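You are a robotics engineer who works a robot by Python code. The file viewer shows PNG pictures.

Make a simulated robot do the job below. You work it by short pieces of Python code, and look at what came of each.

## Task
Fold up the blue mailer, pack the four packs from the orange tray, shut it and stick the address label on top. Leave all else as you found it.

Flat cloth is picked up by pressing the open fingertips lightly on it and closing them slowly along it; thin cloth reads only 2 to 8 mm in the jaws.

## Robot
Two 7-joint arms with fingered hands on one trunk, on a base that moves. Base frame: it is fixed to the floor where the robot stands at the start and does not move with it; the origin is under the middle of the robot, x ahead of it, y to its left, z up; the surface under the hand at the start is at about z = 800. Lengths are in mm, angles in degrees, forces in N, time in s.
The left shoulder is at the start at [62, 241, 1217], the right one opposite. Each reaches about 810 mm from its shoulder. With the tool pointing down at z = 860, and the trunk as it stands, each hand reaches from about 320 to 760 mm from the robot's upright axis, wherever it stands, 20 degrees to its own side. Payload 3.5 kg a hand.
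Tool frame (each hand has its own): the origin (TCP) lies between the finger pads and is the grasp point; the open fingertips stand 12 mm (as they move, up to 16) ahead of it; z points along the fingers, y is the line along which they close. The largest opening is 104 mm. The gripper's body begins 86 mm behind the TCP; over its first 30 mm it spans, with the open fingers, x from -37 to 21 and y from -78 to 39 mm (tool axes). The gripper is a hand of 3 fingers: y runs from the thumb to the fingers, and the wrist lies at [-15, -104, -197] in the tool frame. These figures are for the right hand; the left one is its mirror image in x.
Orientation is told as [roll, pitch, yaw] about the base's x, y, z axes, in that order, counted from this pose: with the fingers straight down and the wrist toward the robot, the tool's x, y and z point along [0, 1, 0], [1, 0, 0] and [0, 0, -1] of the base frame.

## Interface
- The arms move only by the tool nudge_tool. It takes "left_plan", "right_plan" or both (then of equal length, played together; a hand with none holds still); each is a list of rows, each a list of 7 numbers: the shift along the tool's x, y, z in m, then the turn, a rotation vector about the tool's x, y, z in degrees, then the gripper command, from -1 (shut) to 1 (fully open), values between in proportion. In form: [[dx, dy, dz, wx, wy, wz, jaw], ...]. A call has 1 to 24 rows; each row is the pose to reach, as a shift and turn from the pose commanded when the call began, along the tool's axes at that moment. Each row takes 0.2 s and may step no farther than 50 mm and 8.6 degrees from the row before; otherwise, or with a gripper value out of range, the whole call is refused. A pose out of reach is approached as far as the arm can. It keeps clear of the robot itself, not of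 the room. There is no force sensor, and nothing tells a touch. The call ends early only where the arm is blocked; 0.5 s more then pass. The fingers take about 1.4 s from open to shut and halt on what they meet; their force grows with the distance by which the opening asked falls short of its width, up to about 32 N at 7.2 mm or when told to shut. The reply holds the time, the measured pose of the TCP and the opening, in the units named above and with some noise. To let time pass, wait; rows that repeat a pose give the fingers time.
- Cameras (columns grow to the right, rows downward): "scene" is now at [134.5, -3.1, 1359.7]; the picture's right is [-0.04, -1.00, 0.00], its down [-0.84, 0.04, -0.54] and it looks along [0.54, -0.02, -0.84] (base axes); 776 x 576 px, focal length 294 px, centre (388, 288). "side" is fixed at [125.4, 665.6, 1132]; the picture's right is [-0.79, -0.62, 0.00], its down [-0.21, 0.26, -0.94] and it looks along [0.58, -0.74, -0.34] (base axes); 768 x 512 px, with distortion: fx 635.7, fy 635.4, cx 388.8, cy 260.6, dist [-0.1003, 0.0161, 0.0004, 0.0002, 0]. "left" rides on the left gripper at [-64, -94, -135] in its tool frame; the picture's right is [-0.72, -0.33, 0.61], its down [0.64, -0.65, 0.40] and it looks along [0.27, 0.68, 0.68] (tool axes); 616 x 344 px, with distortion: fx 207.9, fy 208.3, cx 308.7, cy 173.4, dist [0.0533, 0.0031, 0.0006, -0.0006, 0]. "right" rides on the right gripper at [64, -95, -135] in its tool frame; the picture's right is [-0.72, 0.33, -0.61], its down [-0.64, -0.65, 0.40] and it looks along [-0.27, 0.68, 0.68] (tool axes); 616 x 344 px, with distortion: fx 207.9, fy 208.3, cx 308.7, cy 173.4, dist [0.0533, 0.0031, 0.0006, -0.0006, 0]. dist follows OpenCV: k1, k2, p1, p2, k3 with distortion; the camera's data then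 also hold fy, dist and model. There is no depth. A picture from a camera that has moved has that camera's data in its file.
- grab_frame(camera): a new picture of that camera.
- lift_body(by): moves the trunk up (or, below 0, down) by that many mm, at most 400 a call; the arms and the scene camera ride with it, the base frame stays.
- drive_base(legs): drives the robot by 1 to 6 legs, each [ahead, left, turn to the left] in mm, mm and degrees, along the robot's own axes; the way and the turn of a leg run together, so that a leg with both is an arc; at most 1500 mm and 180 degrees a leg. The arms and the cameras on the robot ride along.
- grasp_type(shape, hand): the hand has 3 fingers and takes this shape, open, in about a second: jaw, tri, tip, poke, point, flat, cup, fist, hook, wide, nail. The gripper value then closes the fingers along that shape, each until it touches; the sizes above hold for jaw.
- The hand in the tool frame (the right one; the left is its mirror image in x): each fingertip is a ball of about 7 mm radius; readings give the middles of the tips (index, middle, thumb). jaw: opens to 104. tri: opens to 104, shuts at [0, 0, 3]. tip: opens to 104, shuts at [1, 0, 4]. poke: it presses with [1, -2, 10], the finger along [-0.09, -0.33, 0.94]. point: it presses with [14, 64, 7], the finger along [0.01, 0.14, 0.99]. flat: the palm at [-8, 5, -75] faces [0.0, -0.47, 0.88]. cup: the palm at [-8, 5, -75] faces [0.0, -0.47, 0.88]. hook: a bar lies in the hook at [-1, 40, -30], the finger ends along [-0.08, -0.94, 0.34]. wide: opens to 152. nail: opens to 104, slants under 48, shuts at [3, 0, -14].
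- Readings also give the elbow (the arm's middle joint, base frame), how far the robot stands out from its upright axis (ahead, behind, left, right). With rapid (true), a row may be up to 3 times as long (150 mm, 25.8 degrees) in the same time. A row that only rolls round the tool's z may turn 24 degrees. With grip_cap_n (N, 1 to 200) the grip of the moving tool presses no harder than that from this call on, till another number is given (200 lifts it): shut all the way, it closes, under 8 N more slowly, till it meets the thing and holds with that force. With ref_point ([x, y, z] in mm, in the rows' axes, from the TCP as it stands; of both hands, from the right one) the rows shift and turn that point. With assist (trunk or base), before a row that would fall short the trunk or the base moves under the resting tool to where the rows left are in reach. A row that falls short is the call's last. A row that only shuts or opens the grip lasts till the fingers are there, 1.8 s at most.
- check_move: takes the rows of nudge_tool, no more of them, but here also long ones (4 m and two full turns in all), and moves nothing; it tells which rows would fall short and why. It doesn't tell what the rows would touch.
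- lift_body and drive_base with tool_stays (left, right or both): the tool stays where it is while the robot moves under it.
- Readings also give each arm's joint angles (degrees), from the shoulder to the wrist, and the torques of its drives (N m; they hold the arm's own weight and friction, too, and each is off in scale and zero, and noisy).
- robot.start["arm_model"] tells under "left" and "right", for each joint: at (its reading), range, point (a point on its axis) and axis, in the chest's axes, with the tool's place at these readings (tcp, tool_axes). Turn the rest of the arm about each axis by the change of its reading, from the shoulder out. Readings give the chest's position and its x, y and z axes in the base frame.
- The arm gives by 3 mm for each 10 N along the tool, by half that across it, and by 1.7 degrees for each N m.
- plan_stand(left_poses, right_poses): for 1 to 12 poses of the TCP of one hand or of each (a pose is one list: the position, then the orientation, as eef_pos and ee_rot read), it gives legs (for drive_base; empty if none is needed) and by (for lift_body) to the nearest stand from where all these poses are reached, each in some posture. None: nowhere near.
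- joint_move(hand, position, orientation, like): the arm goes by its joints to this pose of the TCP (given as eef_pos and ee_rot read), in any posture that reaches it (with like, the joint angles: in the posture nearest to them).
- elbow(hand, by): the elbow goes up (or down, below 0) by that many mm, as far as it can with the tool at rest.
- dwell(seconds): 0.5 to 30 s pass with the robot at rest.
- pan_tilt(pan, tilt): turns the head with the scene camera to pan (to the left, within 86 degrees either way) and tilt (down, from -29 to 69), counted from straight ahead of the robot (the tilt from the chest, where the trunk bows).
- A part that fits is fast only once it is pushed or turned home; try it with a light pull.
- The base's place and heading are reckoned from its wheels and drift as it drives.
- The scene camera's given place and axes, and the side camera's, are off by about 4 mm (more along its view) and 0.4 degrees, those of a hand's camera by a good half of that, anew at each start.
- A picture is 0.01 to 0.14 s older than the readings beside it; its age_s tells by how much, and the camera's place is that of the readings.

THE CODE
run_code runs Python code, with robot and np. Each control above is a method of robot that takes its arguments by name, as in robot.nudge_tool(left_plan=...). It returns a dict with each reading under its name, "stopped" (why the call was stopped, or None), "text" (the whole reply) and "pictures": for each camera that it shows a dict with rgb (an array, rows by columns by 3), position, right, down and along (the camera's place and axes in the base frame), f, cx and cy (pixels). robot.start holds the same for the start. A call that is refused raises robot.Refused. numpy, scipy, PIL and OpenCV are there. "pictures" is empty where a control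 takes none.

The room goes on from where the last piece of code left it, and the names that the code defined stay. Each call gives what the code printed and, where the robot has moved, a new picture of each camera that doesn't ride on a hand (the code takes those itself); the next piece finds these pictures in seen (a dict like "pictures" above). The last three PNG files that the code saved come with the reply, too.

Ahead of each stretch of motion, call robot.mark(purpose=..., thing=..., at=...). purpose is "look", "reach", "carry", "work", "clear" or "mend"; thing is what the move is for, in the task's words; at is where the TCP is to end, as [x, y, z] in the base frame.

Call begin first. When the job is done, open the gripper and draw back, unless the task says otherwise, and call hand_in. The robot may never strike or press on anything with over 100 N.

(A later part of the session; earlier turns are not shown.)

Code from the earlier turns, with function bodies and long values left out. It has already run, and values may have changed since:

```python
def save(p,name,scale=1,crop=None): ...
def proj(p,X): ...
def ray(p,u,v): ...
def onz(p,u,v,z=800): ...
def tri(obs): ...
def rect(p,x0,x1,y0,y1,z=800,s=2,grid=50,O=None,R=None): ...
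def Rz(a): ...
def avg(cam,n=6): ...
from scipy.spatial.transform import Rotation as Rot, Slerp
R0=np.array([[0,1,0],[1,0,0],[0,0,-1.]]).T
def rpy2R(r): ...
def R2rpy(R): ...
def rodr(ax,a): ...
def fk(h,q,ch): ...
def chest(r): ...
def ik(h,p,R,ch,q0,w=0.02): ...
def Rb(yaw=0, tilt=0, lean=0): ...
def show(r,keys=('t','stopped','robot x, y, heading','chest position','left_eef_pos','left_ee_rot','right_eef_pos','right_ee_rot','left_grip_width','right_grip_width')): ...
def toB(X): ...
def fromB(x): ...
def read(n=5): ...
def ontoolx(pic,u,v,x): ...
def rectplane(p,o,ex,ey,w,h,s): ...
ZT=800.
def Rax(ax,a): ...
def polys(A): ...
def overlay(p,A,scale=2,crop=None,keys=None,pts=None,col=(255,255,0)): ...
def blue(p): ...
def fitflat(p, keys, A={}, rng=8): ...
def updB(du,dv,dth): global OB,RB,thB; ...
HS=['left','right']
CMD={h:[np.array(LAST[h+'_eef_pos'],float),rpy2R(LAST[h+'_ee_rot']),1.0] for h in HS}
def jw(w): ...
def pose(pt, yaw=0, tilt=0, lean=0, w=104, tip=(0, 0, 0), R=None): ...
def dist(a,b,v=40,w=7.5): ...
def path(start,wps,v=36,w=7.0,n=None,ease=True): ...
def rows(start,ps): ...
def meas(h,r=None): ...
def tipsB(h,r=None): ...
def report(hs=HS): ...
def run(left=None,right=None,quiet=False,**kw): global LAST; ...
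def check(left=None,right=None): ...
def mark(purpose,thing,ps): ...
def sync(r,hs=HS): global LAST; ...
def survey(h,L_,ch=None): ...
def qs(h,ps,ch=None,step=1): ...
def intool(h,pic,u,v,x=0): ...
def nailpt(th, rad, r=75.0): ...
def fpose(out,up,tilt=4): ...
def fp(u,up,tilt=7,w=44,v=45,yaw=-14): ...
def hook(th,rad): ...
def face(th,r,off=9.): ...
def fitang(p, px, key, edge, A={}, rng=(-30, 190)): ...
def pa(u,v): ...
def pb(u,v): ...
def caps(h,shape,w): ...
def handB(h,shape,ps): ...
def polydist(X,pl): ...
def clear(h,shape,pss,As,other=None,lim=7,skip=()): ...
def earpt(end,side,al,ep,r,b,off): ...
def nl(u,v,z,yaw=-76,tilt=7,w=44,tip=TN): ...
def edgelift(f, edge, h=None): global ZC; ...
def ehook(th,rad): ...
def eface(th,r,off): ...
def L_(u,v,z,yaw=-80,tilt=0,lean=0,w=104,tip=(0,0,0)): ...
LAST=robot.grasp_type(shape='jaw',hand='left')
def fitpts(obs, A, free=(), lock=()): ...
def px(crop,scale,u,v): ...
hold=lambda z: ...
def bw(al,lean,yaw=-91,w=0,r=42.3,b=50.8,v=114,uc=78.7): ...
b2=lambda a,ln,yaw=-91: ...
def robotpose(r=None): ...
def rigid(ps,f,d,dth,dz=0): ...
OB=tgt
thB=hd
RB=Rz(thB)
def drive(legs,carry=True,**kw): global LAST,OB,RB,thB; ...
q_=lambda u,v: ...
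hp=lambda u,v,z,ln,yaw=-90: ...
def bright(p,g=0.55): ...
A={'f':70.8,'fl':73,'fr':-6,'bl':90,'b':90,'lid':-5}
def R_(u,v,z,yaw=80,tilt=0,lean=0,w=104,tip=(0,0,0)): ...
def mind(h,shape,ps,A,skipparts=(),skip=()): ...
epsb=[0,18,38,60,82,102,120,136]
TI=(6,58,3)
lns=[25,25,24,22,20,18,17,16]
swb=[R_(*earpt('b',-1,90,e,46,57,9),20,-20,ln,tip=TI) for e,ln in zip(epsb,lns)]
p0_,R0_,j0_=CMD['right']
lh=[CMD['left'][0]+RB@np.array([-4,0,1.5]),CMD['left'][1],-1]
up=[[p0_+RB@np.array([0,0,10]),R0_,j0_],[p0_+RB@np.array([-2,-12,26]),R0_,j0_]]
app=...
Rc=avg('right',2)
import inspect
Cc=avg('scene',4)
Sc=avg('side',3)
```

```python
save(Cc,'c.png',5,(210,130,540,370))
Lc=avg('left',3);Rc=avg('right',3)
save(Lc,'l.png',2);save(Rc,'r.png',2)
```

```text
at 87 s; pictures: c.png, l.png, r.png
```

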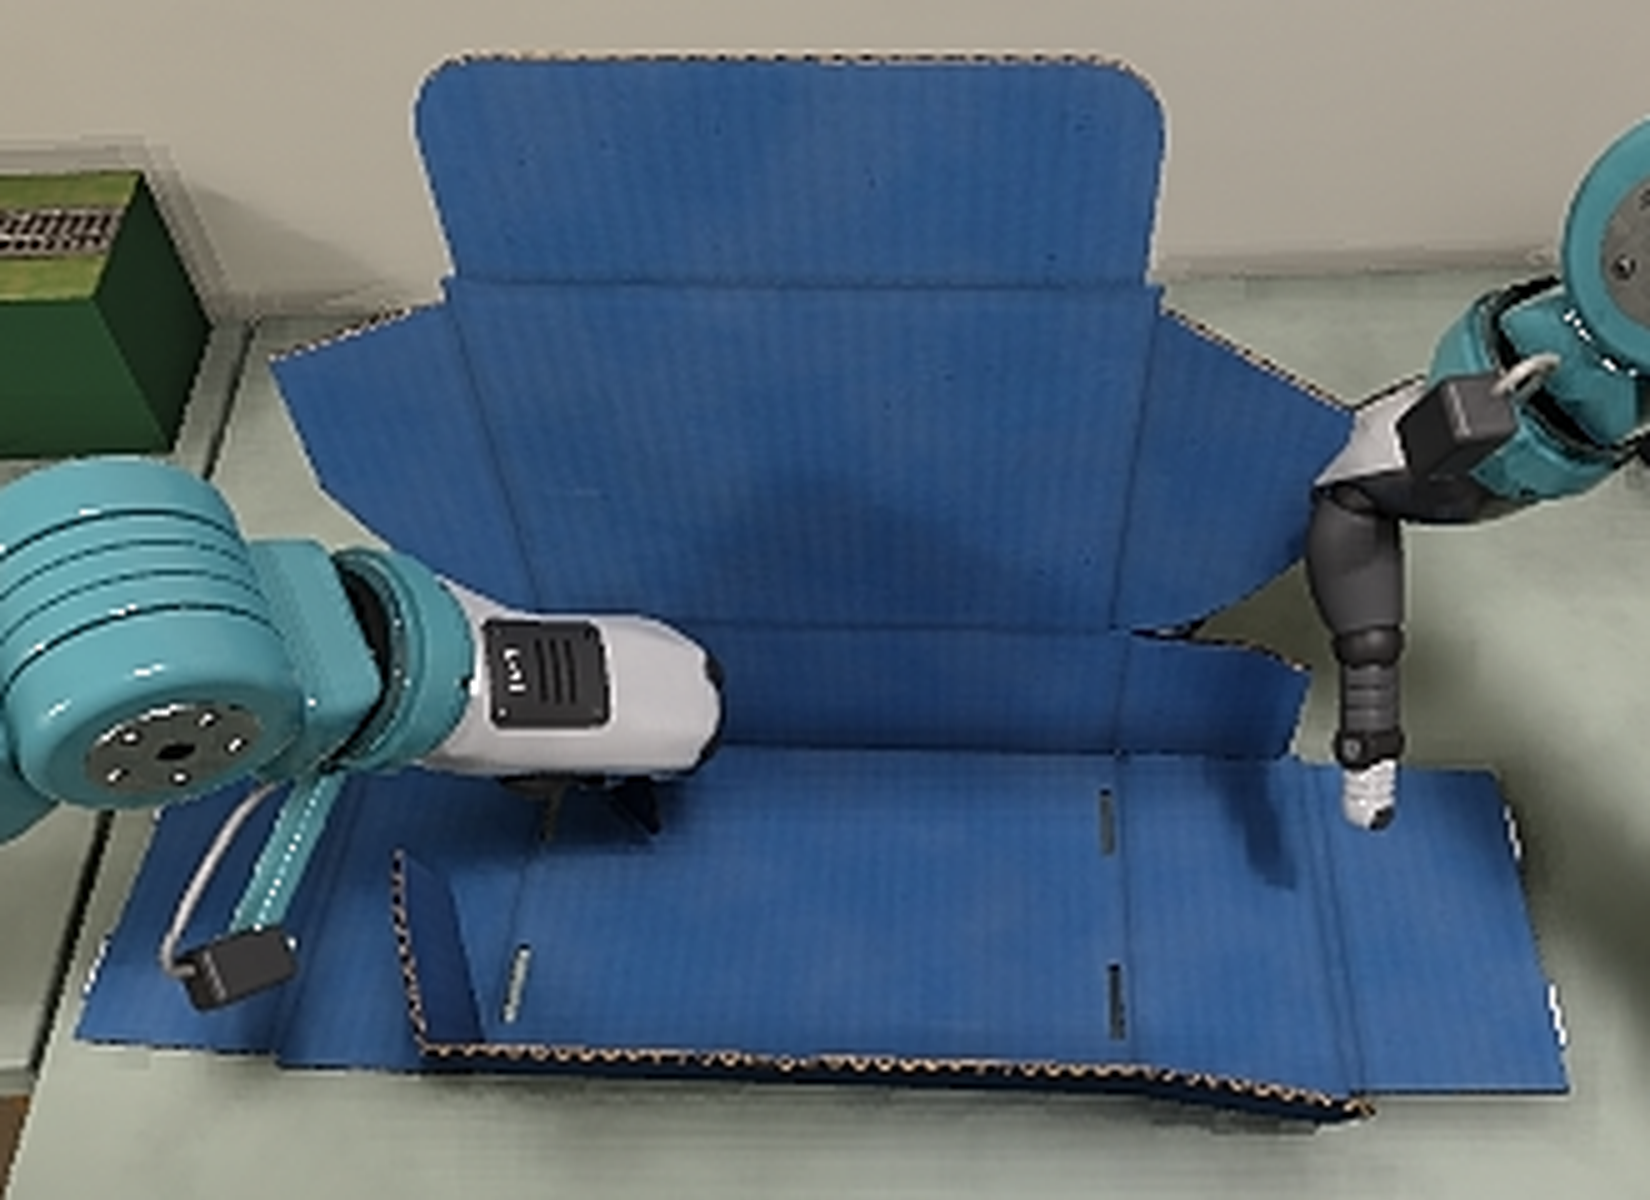

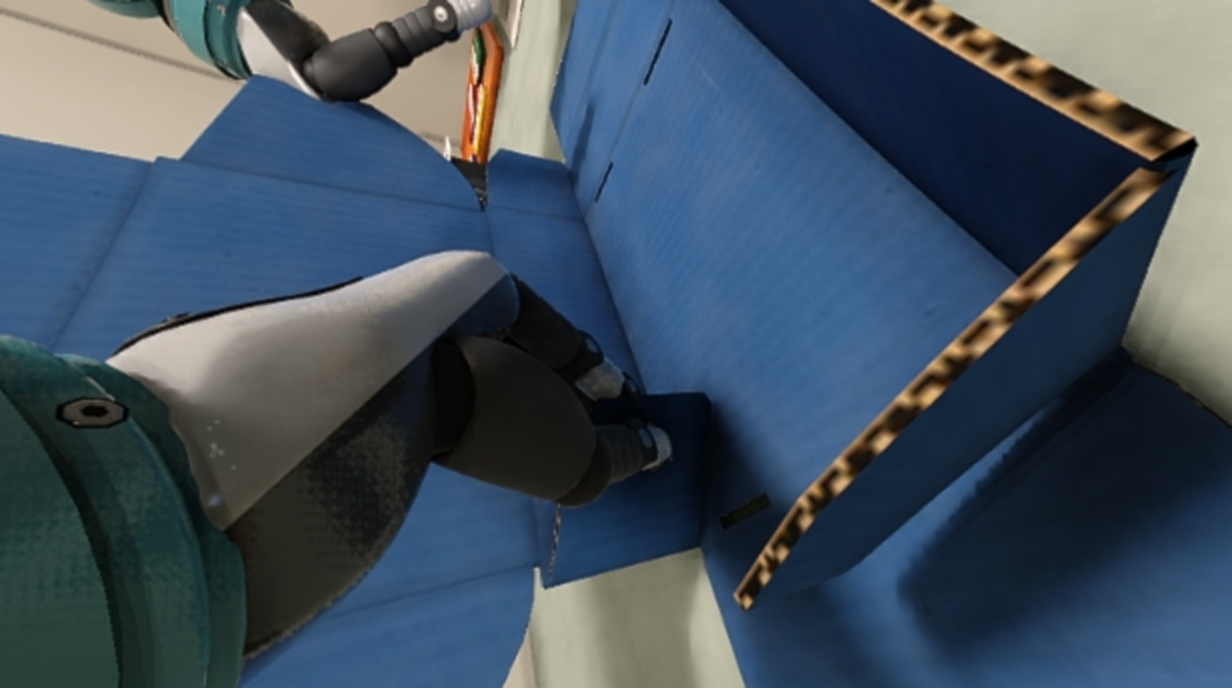

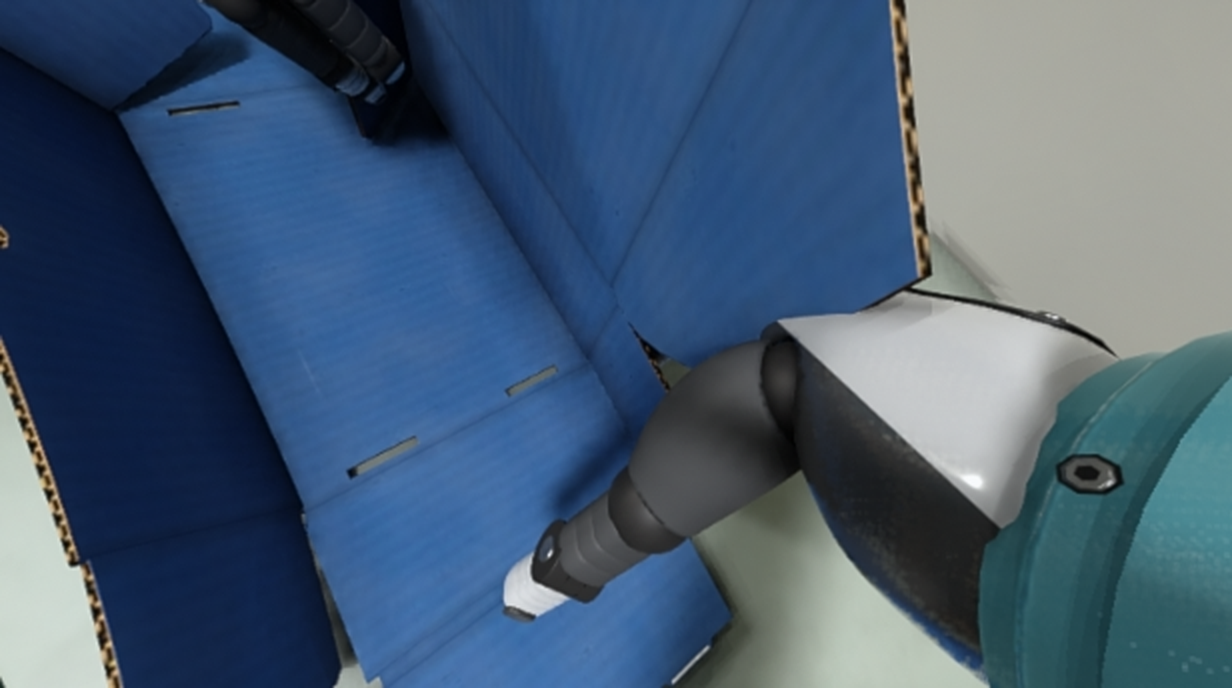

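```python
q5=lambda u,v:px((210,130),5,u,v)
A.update(br=0,bl=125,dr=0,dl=0)
obs=[(Cc,q5(447,283),'lid',2),(Cc,q5(1160,287),'lid',1),(Cc,q5(272,357),'dl',6),(Cc,q5(1567,1090),'ir',1),(Cc,q5(1492,772),'ir',2),(Cc,q5(76,1037),'il',1),(Cc,q5(278,1063),'ol',1),(Cc,q5(425,1048),'f',2),(Cc,q5(1118,755),'b',0),(Cc,q5(1115,630),'b',1),(Cc,q5(1310,670),'br',4),(Cc,q5(1372,1112),'fr',3),(Cc,q5(400,852),'fl',3)]
fr_=('f','b','lid','br','fr','fl')
x=fitpts(obs,A,fr_)
updB(*x[:3]);A.update({k:round(x[3+i],1) for i,k in enumerate(fr_)})
save(overlay(Cc,A,4,(210,130,540,370)),'c.png')
save(overlay(Lc,A,2),'l.png');save(overlay(Rc,A,2),'r.png')
report();print(A)
for h in HS: print(h);clear(h,'jaw',[[*meas(h),CMD[h][2]]],A)
```

```text
fit [-26.2  55.4 -10.7] {'f': np.float64(70.4), 'b': np.float64(86.9), 'lid': np.float64(0.9), 'br': np.float64(15.9), 'fr': np.float64(-7.9), 'fl': np.float64(71.6)} res [1.5, -0.5, 0.8, 1.5, 1.0, 0.1, -2.0, -1.0, -2.1, 0.9, -0.2, 0.7, 0.2, -0.0, 0.2, 0.0, -2.3, 0.1, 2.8, 0.4, -12.5, -0.2, -0.2, -0.0, 0.0, 0.0]
B [566.7 239.7   0. ] -22.2
left tcp [42.8 74.3 43.2] err [4.8 6.4 4.5] rot [ 0.4 -0.8  0.9] w 0.2 tips [[40.8, 68.7, 36.5], [52.8, 76.7, 46.3], [37.8, 82.3, 37.9]] q [58.0, 44.0, -67.0, 116.0, 46.0, -52.0, -22.0]
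right tcp [  40.2 -162.1   74.6] err [ 2.4 -3.   6.1] rot [ 1.8 -0.3 -0.2] w 98.8 tips [[82.7, -128.1, 54.6], [90.3, -142.2, 48.3], [-9.3, -192.2, 92.7]] q [50.0, 24.0, -30.0, 98.0, 54.0, -99.0, 19.0]
{'f': np.float64(70.4), 'fl': np.float64(71.6), 'fr': np.float64(-7.9), 'bl': 125, 'b': np.float64(86.9), 'lid': np.float64(0.9), 'br': np.float64(15.9), 'dr': 0, 'dl': 0}
left
0 bl:thumbtip -8
right
0 b:indextip 3, br:indextip -1, dr:palm -16
at 87 s; pictures: c.png, l.png, r.png
```

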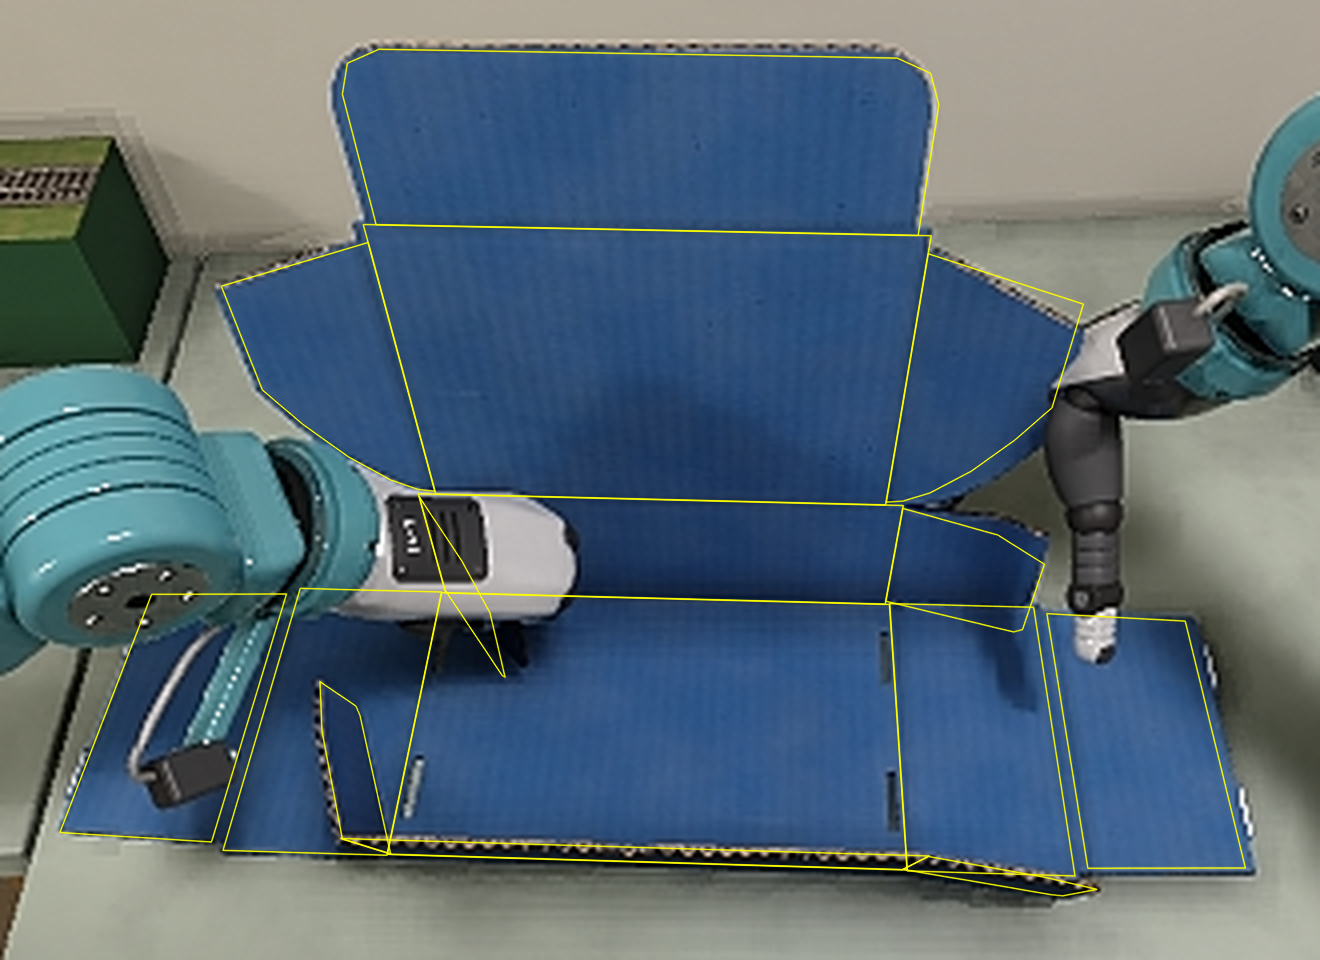

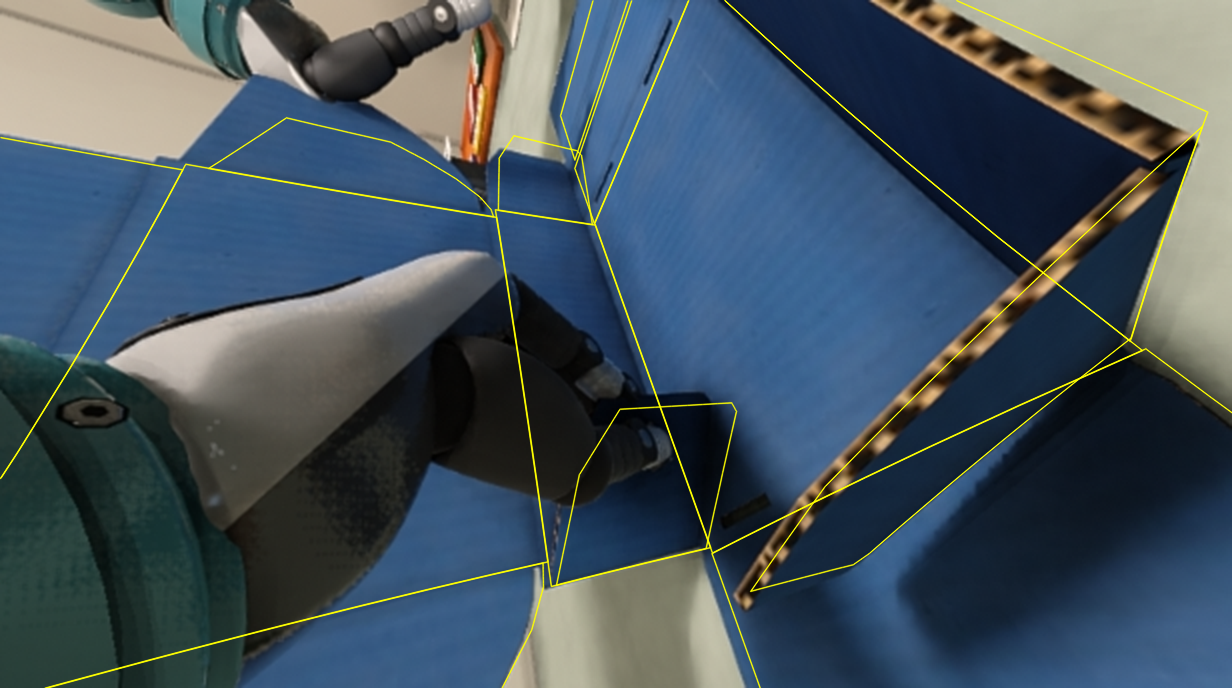

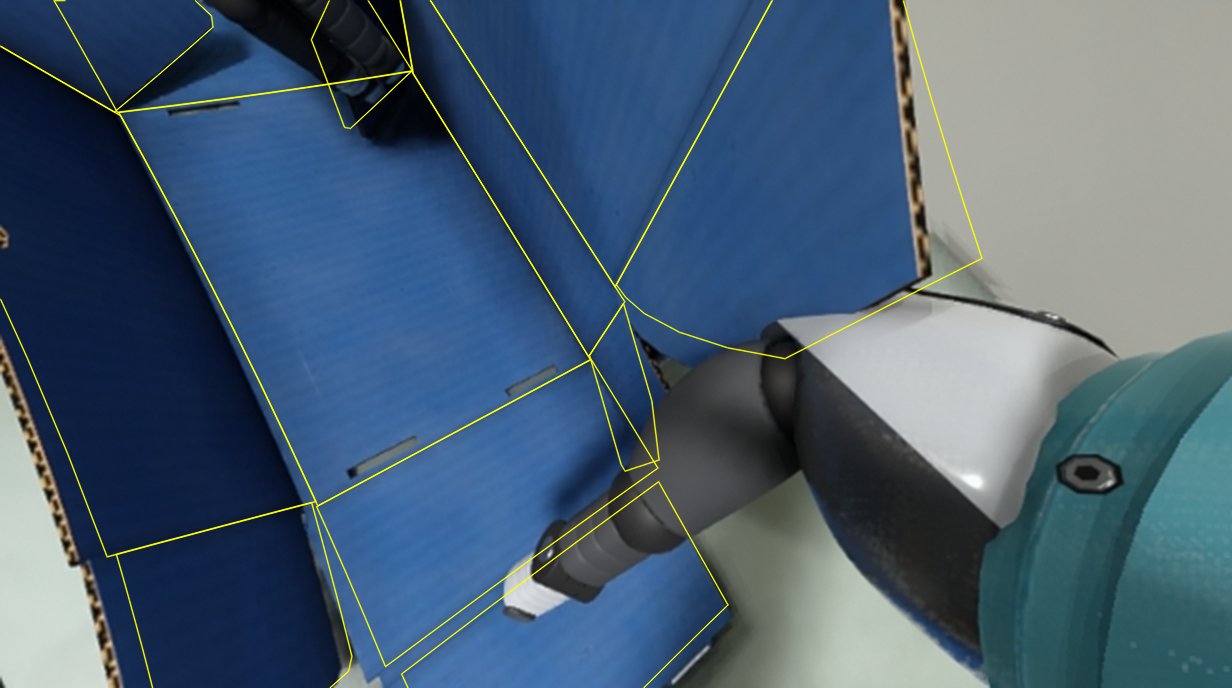

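```python
obs=[(Cc,q5(447,283),'lid',2),(Cc,q5(1160,287),'lid',1),(Cc,q5(272,357),'dl',6),(Cc,q5(1567,1090),'ir',1),(Cc,q5(1492,772),'ir',2),(Cc,q5(76,1037),'il',1),(Cc,q5(278,1063),'ol',1),(Cc,q5(425,1048),'f',2),(Cc,q5(1118,755),'b',0),(Cc,q5(1115,630),'b',1),(Cc,q5(1310,670),'br',3),(Cc,q5(1372,1112),'fr',3),(Cc,q5(400,852),'fl',3),(Cc,q5(1358,412),'dr',6)]
fr_=('f','b','lid','br','fr','fl','dr','dl')
x=fitpts(obs,A,fr_)
updB(*x[:3]);A.update({k:round(float(x[3+i]),1) for i,k in enumerate(fr_)});A['bl']=135
save(overlay(Cc,A,4,(210,130,540,370)),'c.png')
save(overlay(Lc,A,2),'l.png');save(overlay(Rc,A,2),'r.png')
report();print(A)
for h in HS: print(h);clear(h,'jaw',[[*meas(h),CMD[h][2]]],A)
print(LAST['text'])
```

```text
fit [ 0. -0. -0.] {'f': np.float64(70.4), 'b': np.float64(86.1), 'lid': np.float64(2.0), 'br': np.float64(1.5), 'fr': np.float64(-7.8), 'fl': np.float64(71.6), 'dr': np.float64(14.2), 'dl': np.float64(0.7)} res [1.5, -0.6, 0.9, 1.5, 0.9, 0.3, -2.0, -0.9, -2.0, 0.9, -0.2, 0.7, 0.2, -0.1, 0.2, 0.0, -2.2, 0.1, 2.8, 0.0, -0.8, 0.1, -0.2, -0.0, 0.0, 0.0, -0.4, -0.1]
B [566.7 239.7   0. ] -22.23
left tcp [42.7 74.4 43.2] err [4.8 6.4 4.5] rot [ 0.4 -0.8  0.9] w 0.2 tips [[40.8, 68.8, 36.5], [52.7, 76.7, 46.3], [37.8, 82.4, 37.9]] q [58.0, 44.0, -67.0, 116.0, 46.0, -52.0, -22.0]
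right tcp [  40.3 -162.    74.6] err [ 2.4 -3.   6.1] rot [ 1.8 -0.3 -0.2] w 98.8 tips [[82.8, -128.0, 54.6], [90.3, -142.1, 48.3], [-9.2, -192.2, 92.7]] q [50.0, 24.0, -30.0, 98.0, 54.0, -99.0, 19.0]
{'f': 70.4, 'fl': 71.6, 'fr': -7.8, 'bl': 135, 'b': 86.1, 'lid': 2.0, 'br': 1.5, 'dr': 14.2, 'dl': 0.7}
left
0 bl:thumbtip -8
right
0 b:indextip 3, br:indextip -4, dr:palm -18
t: 87.2
left_eef_pos: [634.4, 292.4, 843.2]
left_ee_rot: [28.9, 0.2, -100.6]
left_grip_width: 0.2
left_shape: jaw
left_fingertips: [[-5.9, 5.1, 4.4], [10.5, -0.3, 2.2], [-5.4, -8.8, 3.1]]
left_joint angles: [57.6, 43.8, -66.6, 115.6, 45.7, -52.1, -21.5]
left_joint torques: [6.15, -6.41, 3.09, 7.75, 2.27, 2.54, 0.35]
left_elbow: [519.4, 684.1, 1009.8]
right_eef_pos: [542.7, 74.5, 874.6]
right_ee_rot: [17.5, 18.8, 8.8]
right_grip_width: 98.8
right_shape: jaw
right_fingertips: [[6.4, 57.5, 3.7], [-10.7, 58.8, 4.8], [-0.8, -60.7, 1.4]]
right_joint angles: [49.5, 23.9, -29.7, 97.7, 54.5, -98.7, 18.8]
right_joint torques: [8.74, -2.73, 0.04, 4.43, 1.24, 1.2, 0.13]
right_elbow: [268.4, -50.8, 961.0]
right joints allow a turn about the tool's z of: [140.0, -90.0]
trunk travel left (down, up): [-258.0, 496.0]
robot x, y, heading: [128.2, 371.2, -20.5]
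stands out: [582.0, 240.0, 500.0, 423.0]
chest position: [181.0, 350.6, 1164.3]
chest axes: [[0.9255, -0.342, -0.1627], [0.3467, 0.938, 0.0005], [0.1524, -0.0569, 0.9867]]
head pan, tilt: [0.0, 55.0]
at 87 s; pictures: c.png, l.png, r.png
```

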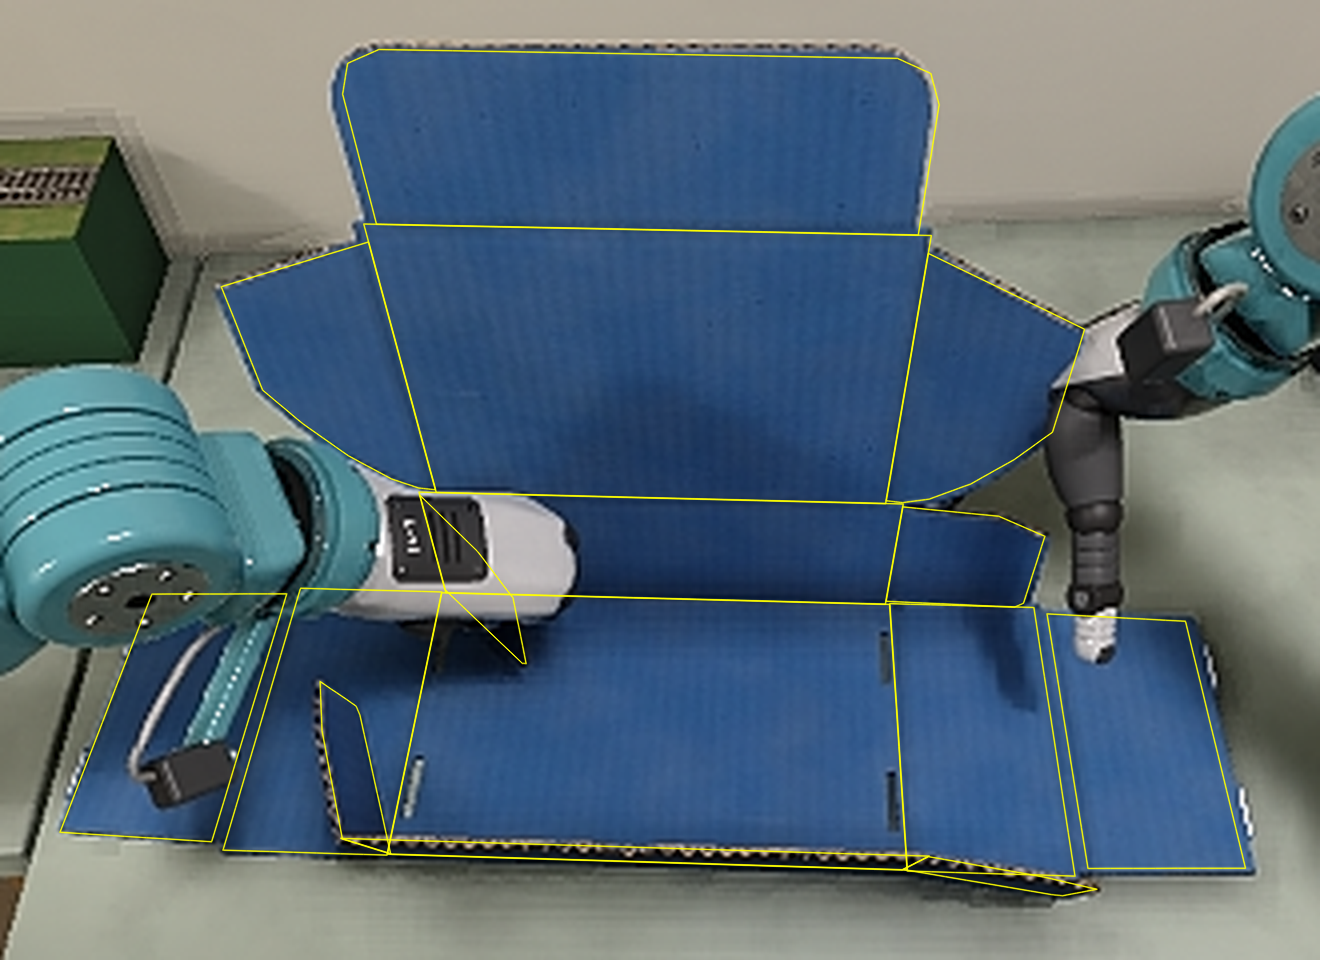

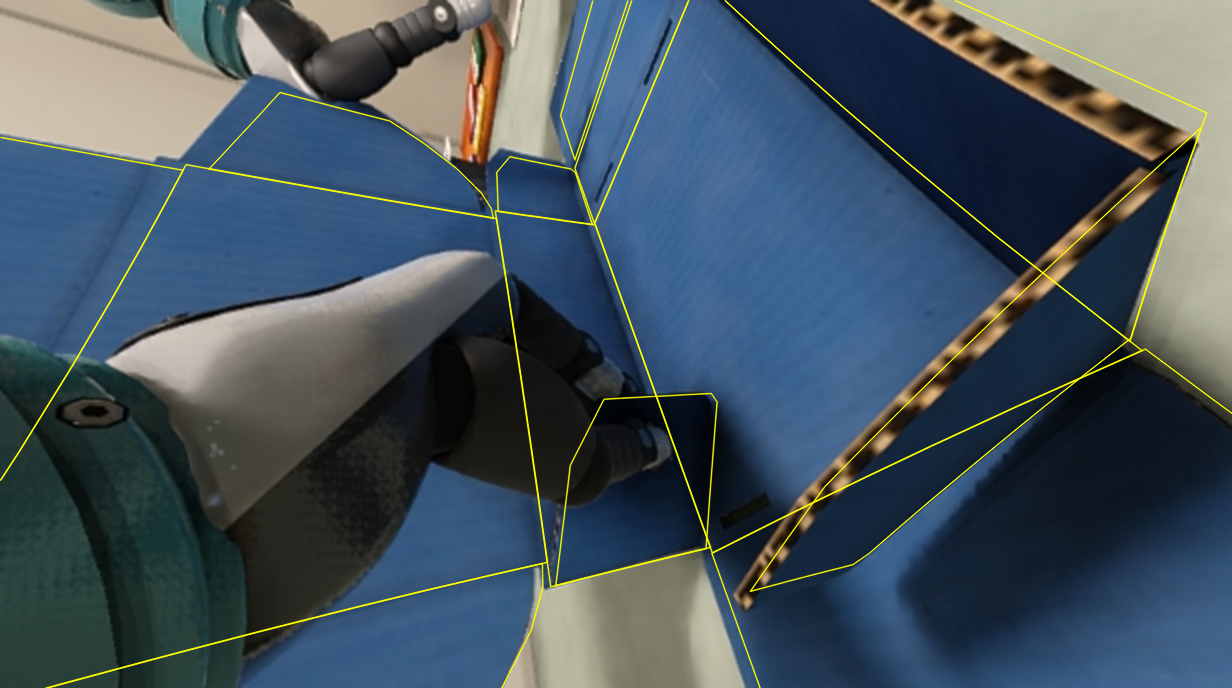

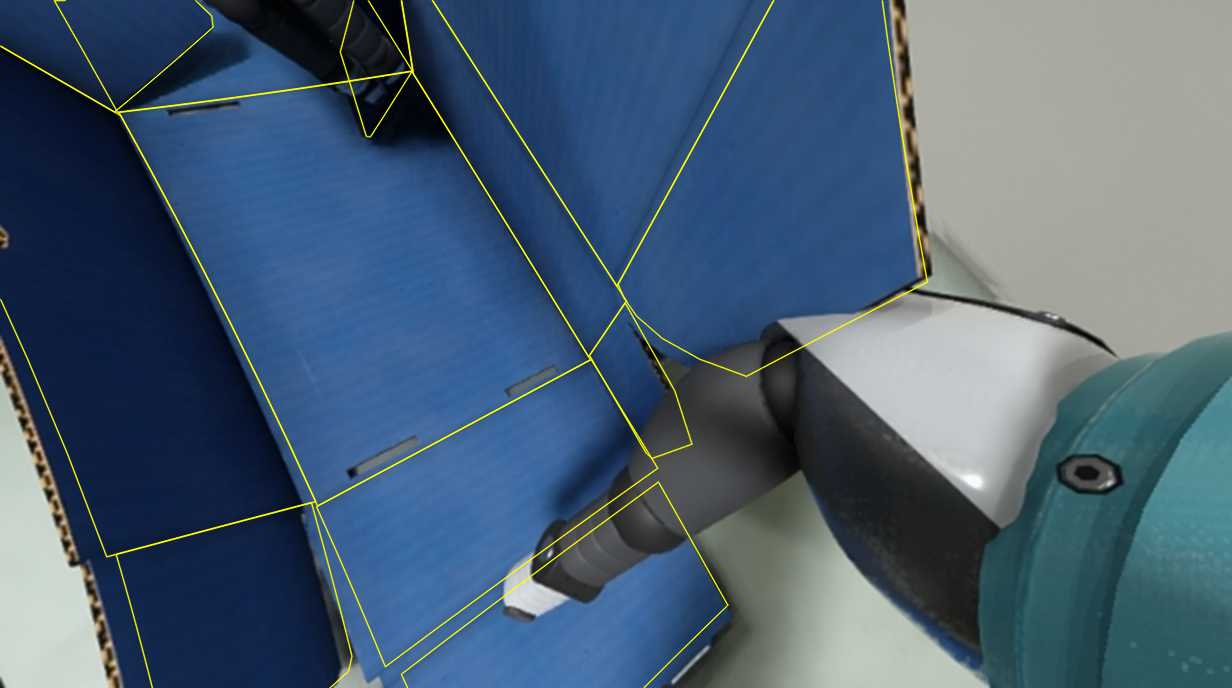

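```python
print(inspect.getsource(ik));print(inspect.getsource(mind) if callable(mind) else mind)
OW=np.array([528,45,0.]);RW=Rz(-20.2)
toW=lambda X:(np.asarray(X)-OW)@RW
BOARD=np.array([[-132,-345,800],[19,-345,1062],[19,-765,1062],[-132,-765,800.]])
def armchk(h,pss,step=3,q0=None,ch=None):
    ch=ch or chest(LAST);q=np.array(LAST[h+'_joint angles'] if q0 is None else q0)
    for i,ps in enumerate(pss):
        q,e,er=ik(h,ps[0],ps[1],ch,q)
        if i%step and i!=len(pss)-1: continue
        pts=fk(h,q,ch)[2];S=np.r_[np.linspace(pts[1],pts[3],8),np.linspace(pts[3],pts[5],8)]
        print(i,q.round(),round(e,1),round(er,1),'elbowW',toW(pts[3]).round(),'wristW',toW(pts[5]).round(),'board',round(polydist(toW(S),BOARD).min()-55))
def ang(ps):
    # yaw, tilt, lean of a pose in B
    e=Rot.from_matrix(RB.T@ps[1]@R0.T).as_euler('ZYX',degrees=True);return np.array([e[0],-e[1],e[2]]).round(1)
print(ang(CMD['right']),ang(CMD['left']))
PS=(-2,2,4)
def Pe(end,side,al,ep,yaw,tilt=42,r=35,b=57,off=14,lean=0): return pose(earpt(end,side,al,ep,r,b,off),yaw,tilt,lean,w=0,tip=PS)
c=CMD['right']
w1=[c[0]+RB@[10,-45,6],c[1],1.]
w2=R_(68,-262,62,55,5,10,w=70)
w3=R_(100,-225,42,82,35,0,w=10,tip=PS)
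w4=pose((103,-185,37),85,42,0,w=0,tip=PS)
out=path(c,[w1,w2,w3,w4],v=30)
A1={**A,'b':90,'dr':8,'lid':0}
print(len(out));clear('right','jaw',out,A1)
es=list(range(0,141,14))
swb=[Pe('b',-1,90,e,85) for e in es]
print('sweep');clear('right','jaw',swb,[{**A1,'br':e} for e in es],other=('left','jaw',CMD['left']))
esf=list(range(-8,145,15))
swf=[Pe('f',-1,70.4,e,np.interp(e,[0,140],[78,92])) for e in esf]
print('front');clear('right','jaw',swf,[{**A1,'br':72,'fr':e} for e in esf],other=('left','jaw',CMD['left']))
armchk('right',out+swb+swf)
print([ (j['range']) for j in robot.start['arm_model']['right']['joints']] if 'joints' in robot.start['arm_model']['right'] else robot.start['arm_model']['right'])
```

```text
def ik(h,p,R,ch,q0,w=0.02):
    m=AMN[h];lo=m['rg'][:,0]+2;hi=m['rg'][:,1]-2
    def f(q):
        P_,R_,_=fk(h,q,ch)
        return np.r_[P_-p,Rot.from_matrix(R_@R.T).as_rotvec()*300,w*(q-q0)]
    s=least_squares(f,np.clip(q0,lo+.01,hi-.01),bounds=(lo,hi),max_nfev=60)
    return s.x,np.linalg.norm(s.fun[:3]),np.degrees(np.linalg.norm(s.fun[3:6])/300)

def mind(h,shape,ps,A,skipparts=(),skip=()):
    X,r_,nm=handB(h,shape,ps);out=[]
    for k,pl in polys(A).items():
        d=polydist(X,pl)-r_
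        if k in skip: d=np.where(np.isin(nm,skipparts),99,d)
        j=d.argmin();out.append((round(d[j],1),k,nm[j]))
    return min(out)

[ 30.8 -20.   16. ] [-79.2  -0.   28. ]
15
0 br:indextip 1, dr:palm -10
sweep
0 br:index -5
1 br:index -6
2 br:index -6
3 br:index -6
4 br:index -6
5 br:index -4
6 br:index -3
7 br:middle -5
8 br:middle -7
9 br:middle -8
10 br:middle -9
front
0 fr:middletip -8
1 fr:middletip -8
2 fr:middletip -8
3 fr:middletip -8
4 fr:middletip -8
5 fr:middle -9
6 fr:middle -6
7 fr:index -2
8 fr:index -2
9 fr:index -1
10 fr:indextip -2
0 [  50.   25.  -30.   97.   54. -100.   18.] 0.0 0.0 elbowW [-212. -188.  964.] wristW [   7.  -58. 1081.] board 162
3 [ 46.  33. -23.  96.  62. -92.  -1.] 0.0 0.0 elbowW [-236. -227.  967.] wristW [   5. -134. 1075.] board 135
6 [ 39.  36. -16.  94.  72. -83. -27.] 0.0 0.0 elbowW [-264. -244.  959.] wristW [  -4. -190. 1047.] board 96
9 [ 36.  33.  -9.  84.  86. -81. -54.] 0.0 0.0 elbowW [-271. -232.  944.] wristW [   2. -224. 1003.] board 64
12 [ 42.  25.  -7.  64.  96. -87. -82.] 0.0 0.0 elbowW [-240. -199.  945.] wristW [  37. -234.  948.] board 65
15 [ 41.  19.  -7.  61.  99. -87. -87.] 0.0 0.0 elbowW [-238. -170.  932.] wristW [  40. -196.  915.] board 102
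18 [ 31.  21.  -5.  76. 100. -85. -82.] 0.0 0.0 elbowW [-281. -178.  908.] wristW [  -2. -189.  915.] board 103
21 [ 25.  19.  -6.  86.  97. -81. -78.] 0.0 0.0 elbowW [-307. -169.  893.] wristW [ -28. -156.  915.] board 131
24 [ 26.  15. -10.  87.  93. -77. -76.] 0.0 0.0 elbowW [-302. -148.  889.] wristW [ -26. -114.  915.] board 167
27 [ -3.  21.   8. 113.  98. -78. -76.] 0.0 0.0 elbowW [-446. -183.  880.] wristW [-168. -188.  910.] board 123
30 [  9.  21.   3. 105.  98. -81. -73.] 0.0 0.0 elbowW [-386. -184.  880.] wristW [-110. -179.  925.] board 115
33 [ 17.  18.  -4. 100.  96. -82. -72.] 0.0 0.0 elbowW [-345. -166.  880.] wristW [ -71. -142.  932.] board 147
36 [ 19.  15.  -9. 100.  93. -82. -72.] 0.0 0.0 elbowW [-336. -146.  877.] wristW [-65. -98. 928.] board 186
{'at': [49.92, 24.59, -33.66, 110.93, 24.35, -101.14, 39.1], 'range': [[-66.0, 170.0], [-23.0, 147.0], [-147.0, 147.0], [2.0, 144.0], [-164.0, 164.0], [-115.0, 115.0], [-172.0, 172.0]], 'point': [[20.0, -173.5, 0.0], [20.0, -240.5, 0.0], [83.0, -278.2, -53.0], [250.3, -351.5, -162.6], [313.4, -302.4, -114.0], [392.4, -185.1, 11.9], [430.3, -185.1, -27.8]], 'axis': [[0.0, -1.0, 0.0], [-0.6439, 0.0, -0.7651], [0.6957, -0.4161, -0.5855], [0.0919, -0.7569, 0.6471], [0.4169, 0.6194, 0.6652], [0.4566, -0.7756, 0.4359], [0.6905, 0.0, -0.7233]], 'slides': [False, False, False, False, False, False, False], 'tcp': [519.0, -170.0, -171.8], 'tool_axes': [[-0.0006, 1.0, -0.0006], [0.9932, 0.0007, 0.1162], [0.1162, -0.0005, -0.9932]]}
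at 87 s; pictures: none, as the robot has not moved
```

```python
cl=CMD['left']
lp=[fromB([39.5,74.4,32.5+ZT]),cl[1],-1]
pl=path(cl,[lp],n=6)
mark('mend','blue mailer: back-right ear',out)
r=run(left=pl,right=out)
Cc=avg('scene',3);Rc=avg('right',2)
save(overlay(Cc,A1,4,(210,130,540,370)),'c.png');save(overlay(Rc,A1,2),'r.png')
```

```text
["left joints allow a turn about the tool's z of: [220.0, -120.0]", "right joints allow a turn about the tool's z of: [250.0, -30.0]"]
t 91.5
left tcp [39.8 75.8 42.2] err [0.3 1.4 9.7] rot [-0.8 -0.8  0.2] w 0.2 tips [[37.8, 70.1, 35.6], [51.8, 76.4, 44.4], [38.4, 82.9, 38.7]] q [57.0, 44.0, -67.0, 115.0, 47.0, -50.0, -23.0]
right tcp [ 101.3 -189.8   40.9] err [ 0.7 -0.8  2.3] rot [-0.1  0.1  0.1] w 0.2 tips [[95.8, -183.7, 40.1], [113.0, -187.4, 39.4], [102.1, -193.1, 36.1]] q [46.0, 20.0, -9.0, 54.0, 100.0, -88.0, -90.0]
at 92 s; pictures: scene, side, c.png, r.png
```

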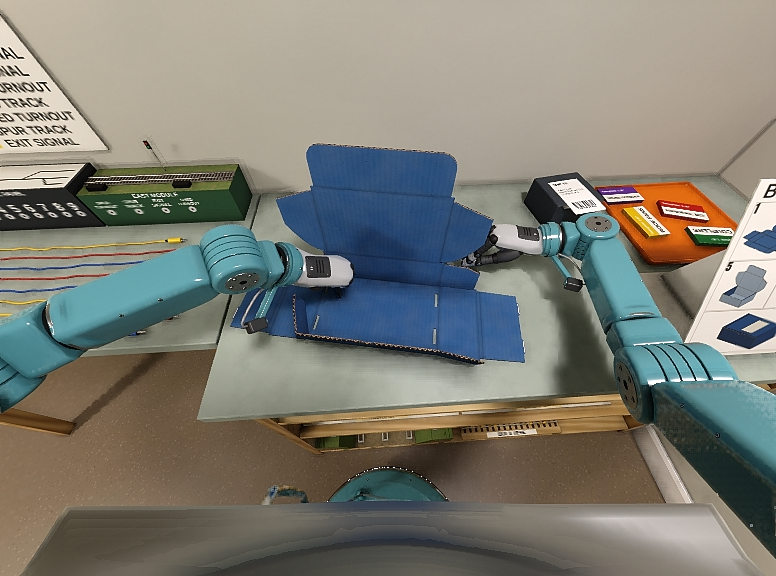

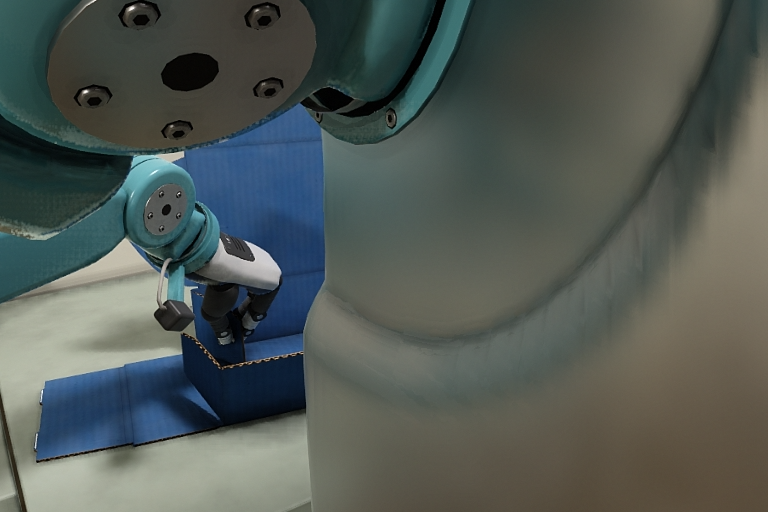

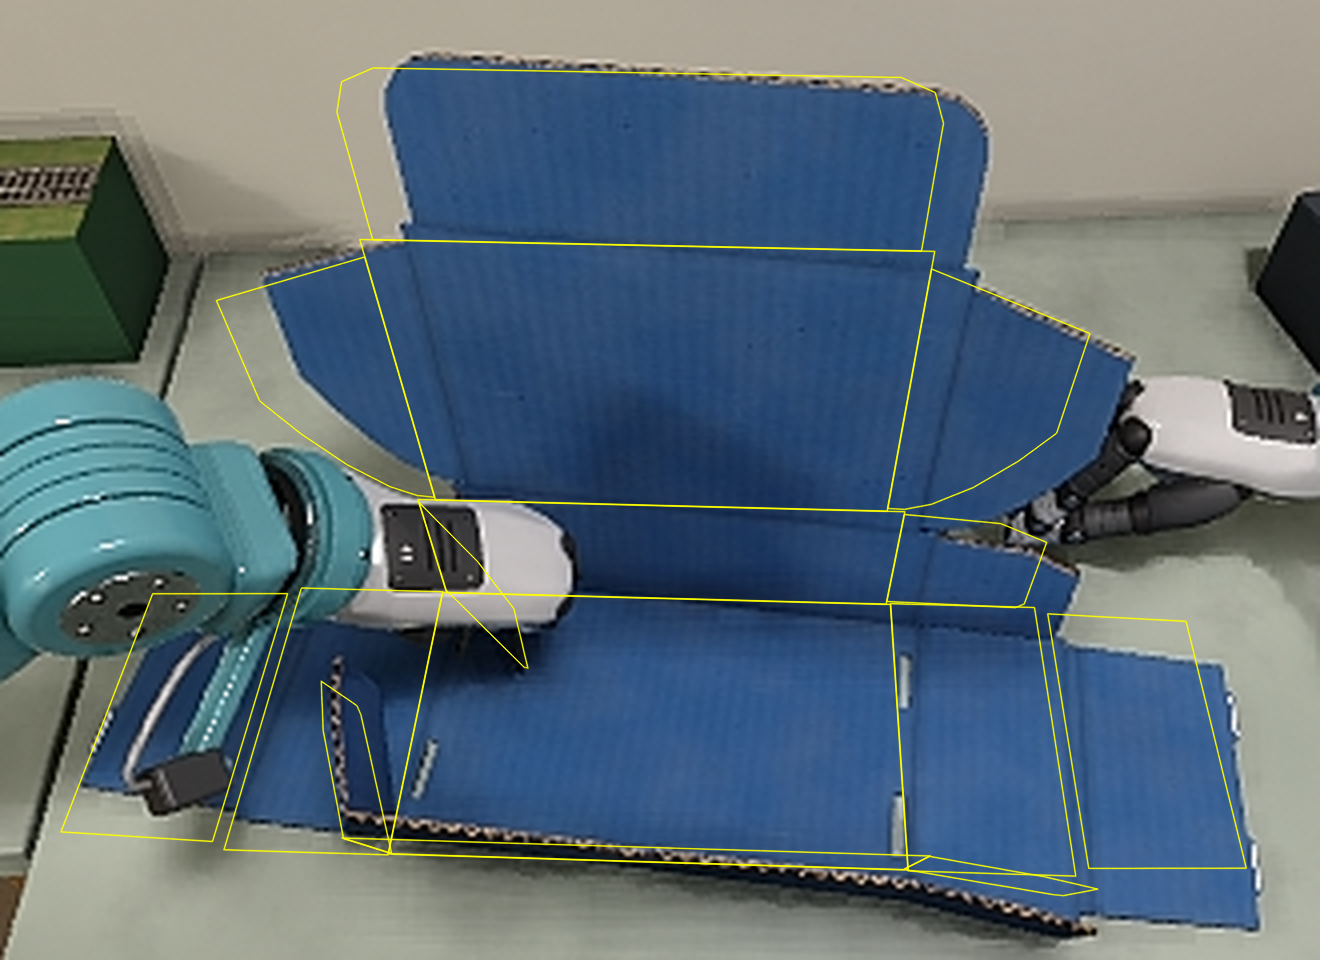

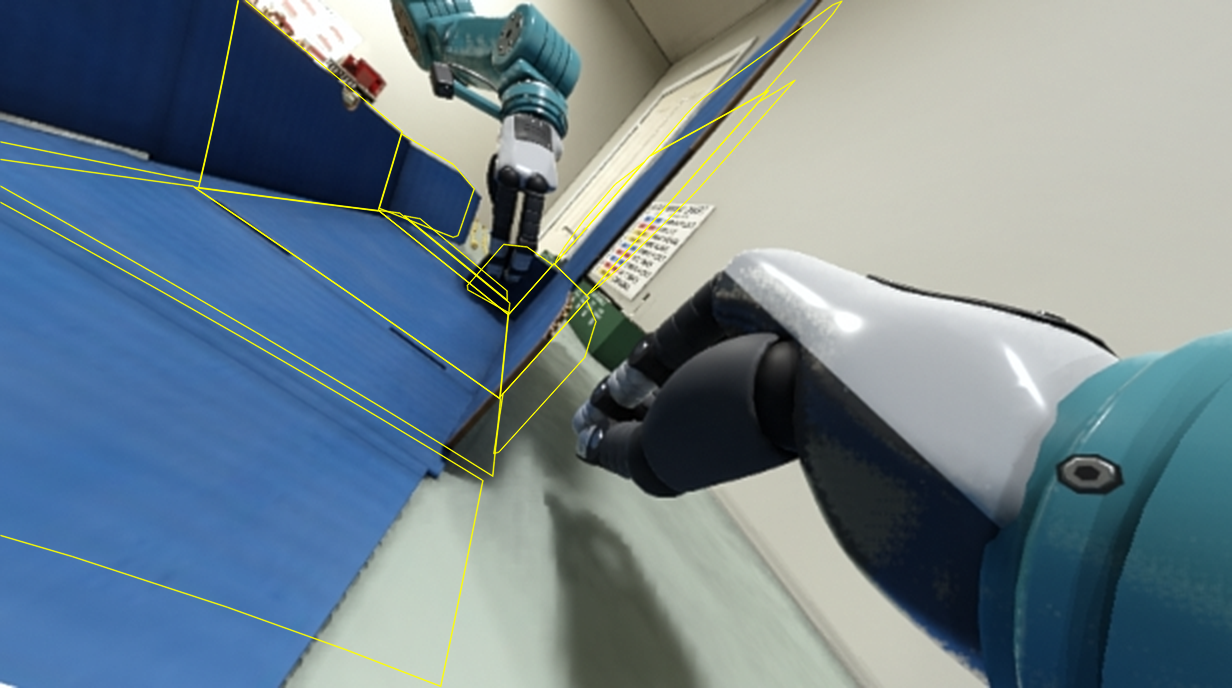

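```python
q4=lambda u,v:px((210,130),4,u,v)
obs=[(Cc,q4(402,225),'lid',2),(Cc,q4(980,270),'lid',1),(Cc,q4(264,274),'dl',6),(Cc,q4(1135,360),'dr',6),(Cc,q4(1257,930),'ir',1),(Cc,q4(1222,664),'ir',2),(Cc,q4(82,786),'il',1),(Cc,q4(344,815),'f',2),(Cc,q4(915,624),'b',0),(Cc,q4(1080,572),'br',3),(Cc,q4(1096,931),'fr',3),(Cc,q4(338,660),'fl',3)]
fr_=('f','b','br','fr','fl','dr','dl');A['lid']=0
x=fitpts(obs,A,fr_)
updB(*x[:3]);A.update({k:round(float(x[3+i]),1) for i,k in enumerate(fr_)})
Lc=avg('left',2)
save(overlay(Cc,A,4,(210,130,540,370)),'c.png');save(overlay(Rc,A,2),'r.png');save(overlay(Lc,A,2),'l.png');report()
```

```text
fit [-2.1 -7.4 -5.5] {'f': np.float64(70.8), 'b': np.float64(89.6), 'br': np.float64(-0.1), 'fr': np.float64(-6.9), 'fl': np.float64(71.1), 'dr': np.float64(5.5), 'dl': np.float64(-0.3)} res [0.5, -0.0, -1.1, 0.3, 0.3, 0.2, -0.9, -0.0, 0.6, -0.9, 0.0, 0.8, 0.2, -0.1, -0.2, -0.0, -0.2, 0.5, 0.1, -0.0, 0.4, 0.1, -0.0, -0.2]
B [562.  233.7   0. ] -27.68
left tcp [33.8 86.8 42.2] err [0.2 1.4 9.7] rot [-0.7 -0.8  0.2] w 0.2 tips [[32.3, 80.9, 35.6], [45.7, 88.5, 44.4], [31.7, 93.7, 38.7]] q [57.0, 44.0, -67.0, 115.0, 47.0, -50.0, -23.0]
right tcp [ 120.3 -171.8   40.9] err [ 0.8 -0.7  2.3] rot [-0.1  0.1  0.1] w 0.2 tips [[114.2, -166.3, 40.1], [131.6, -168.3, 39.4], [121.4, -175.0, 36.1]] q [46.0, 20.0, -9.0, 54.0, 100.0, -88.0, -90.0]
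at 92 s; pictures: c.png, r.png, l.png
```

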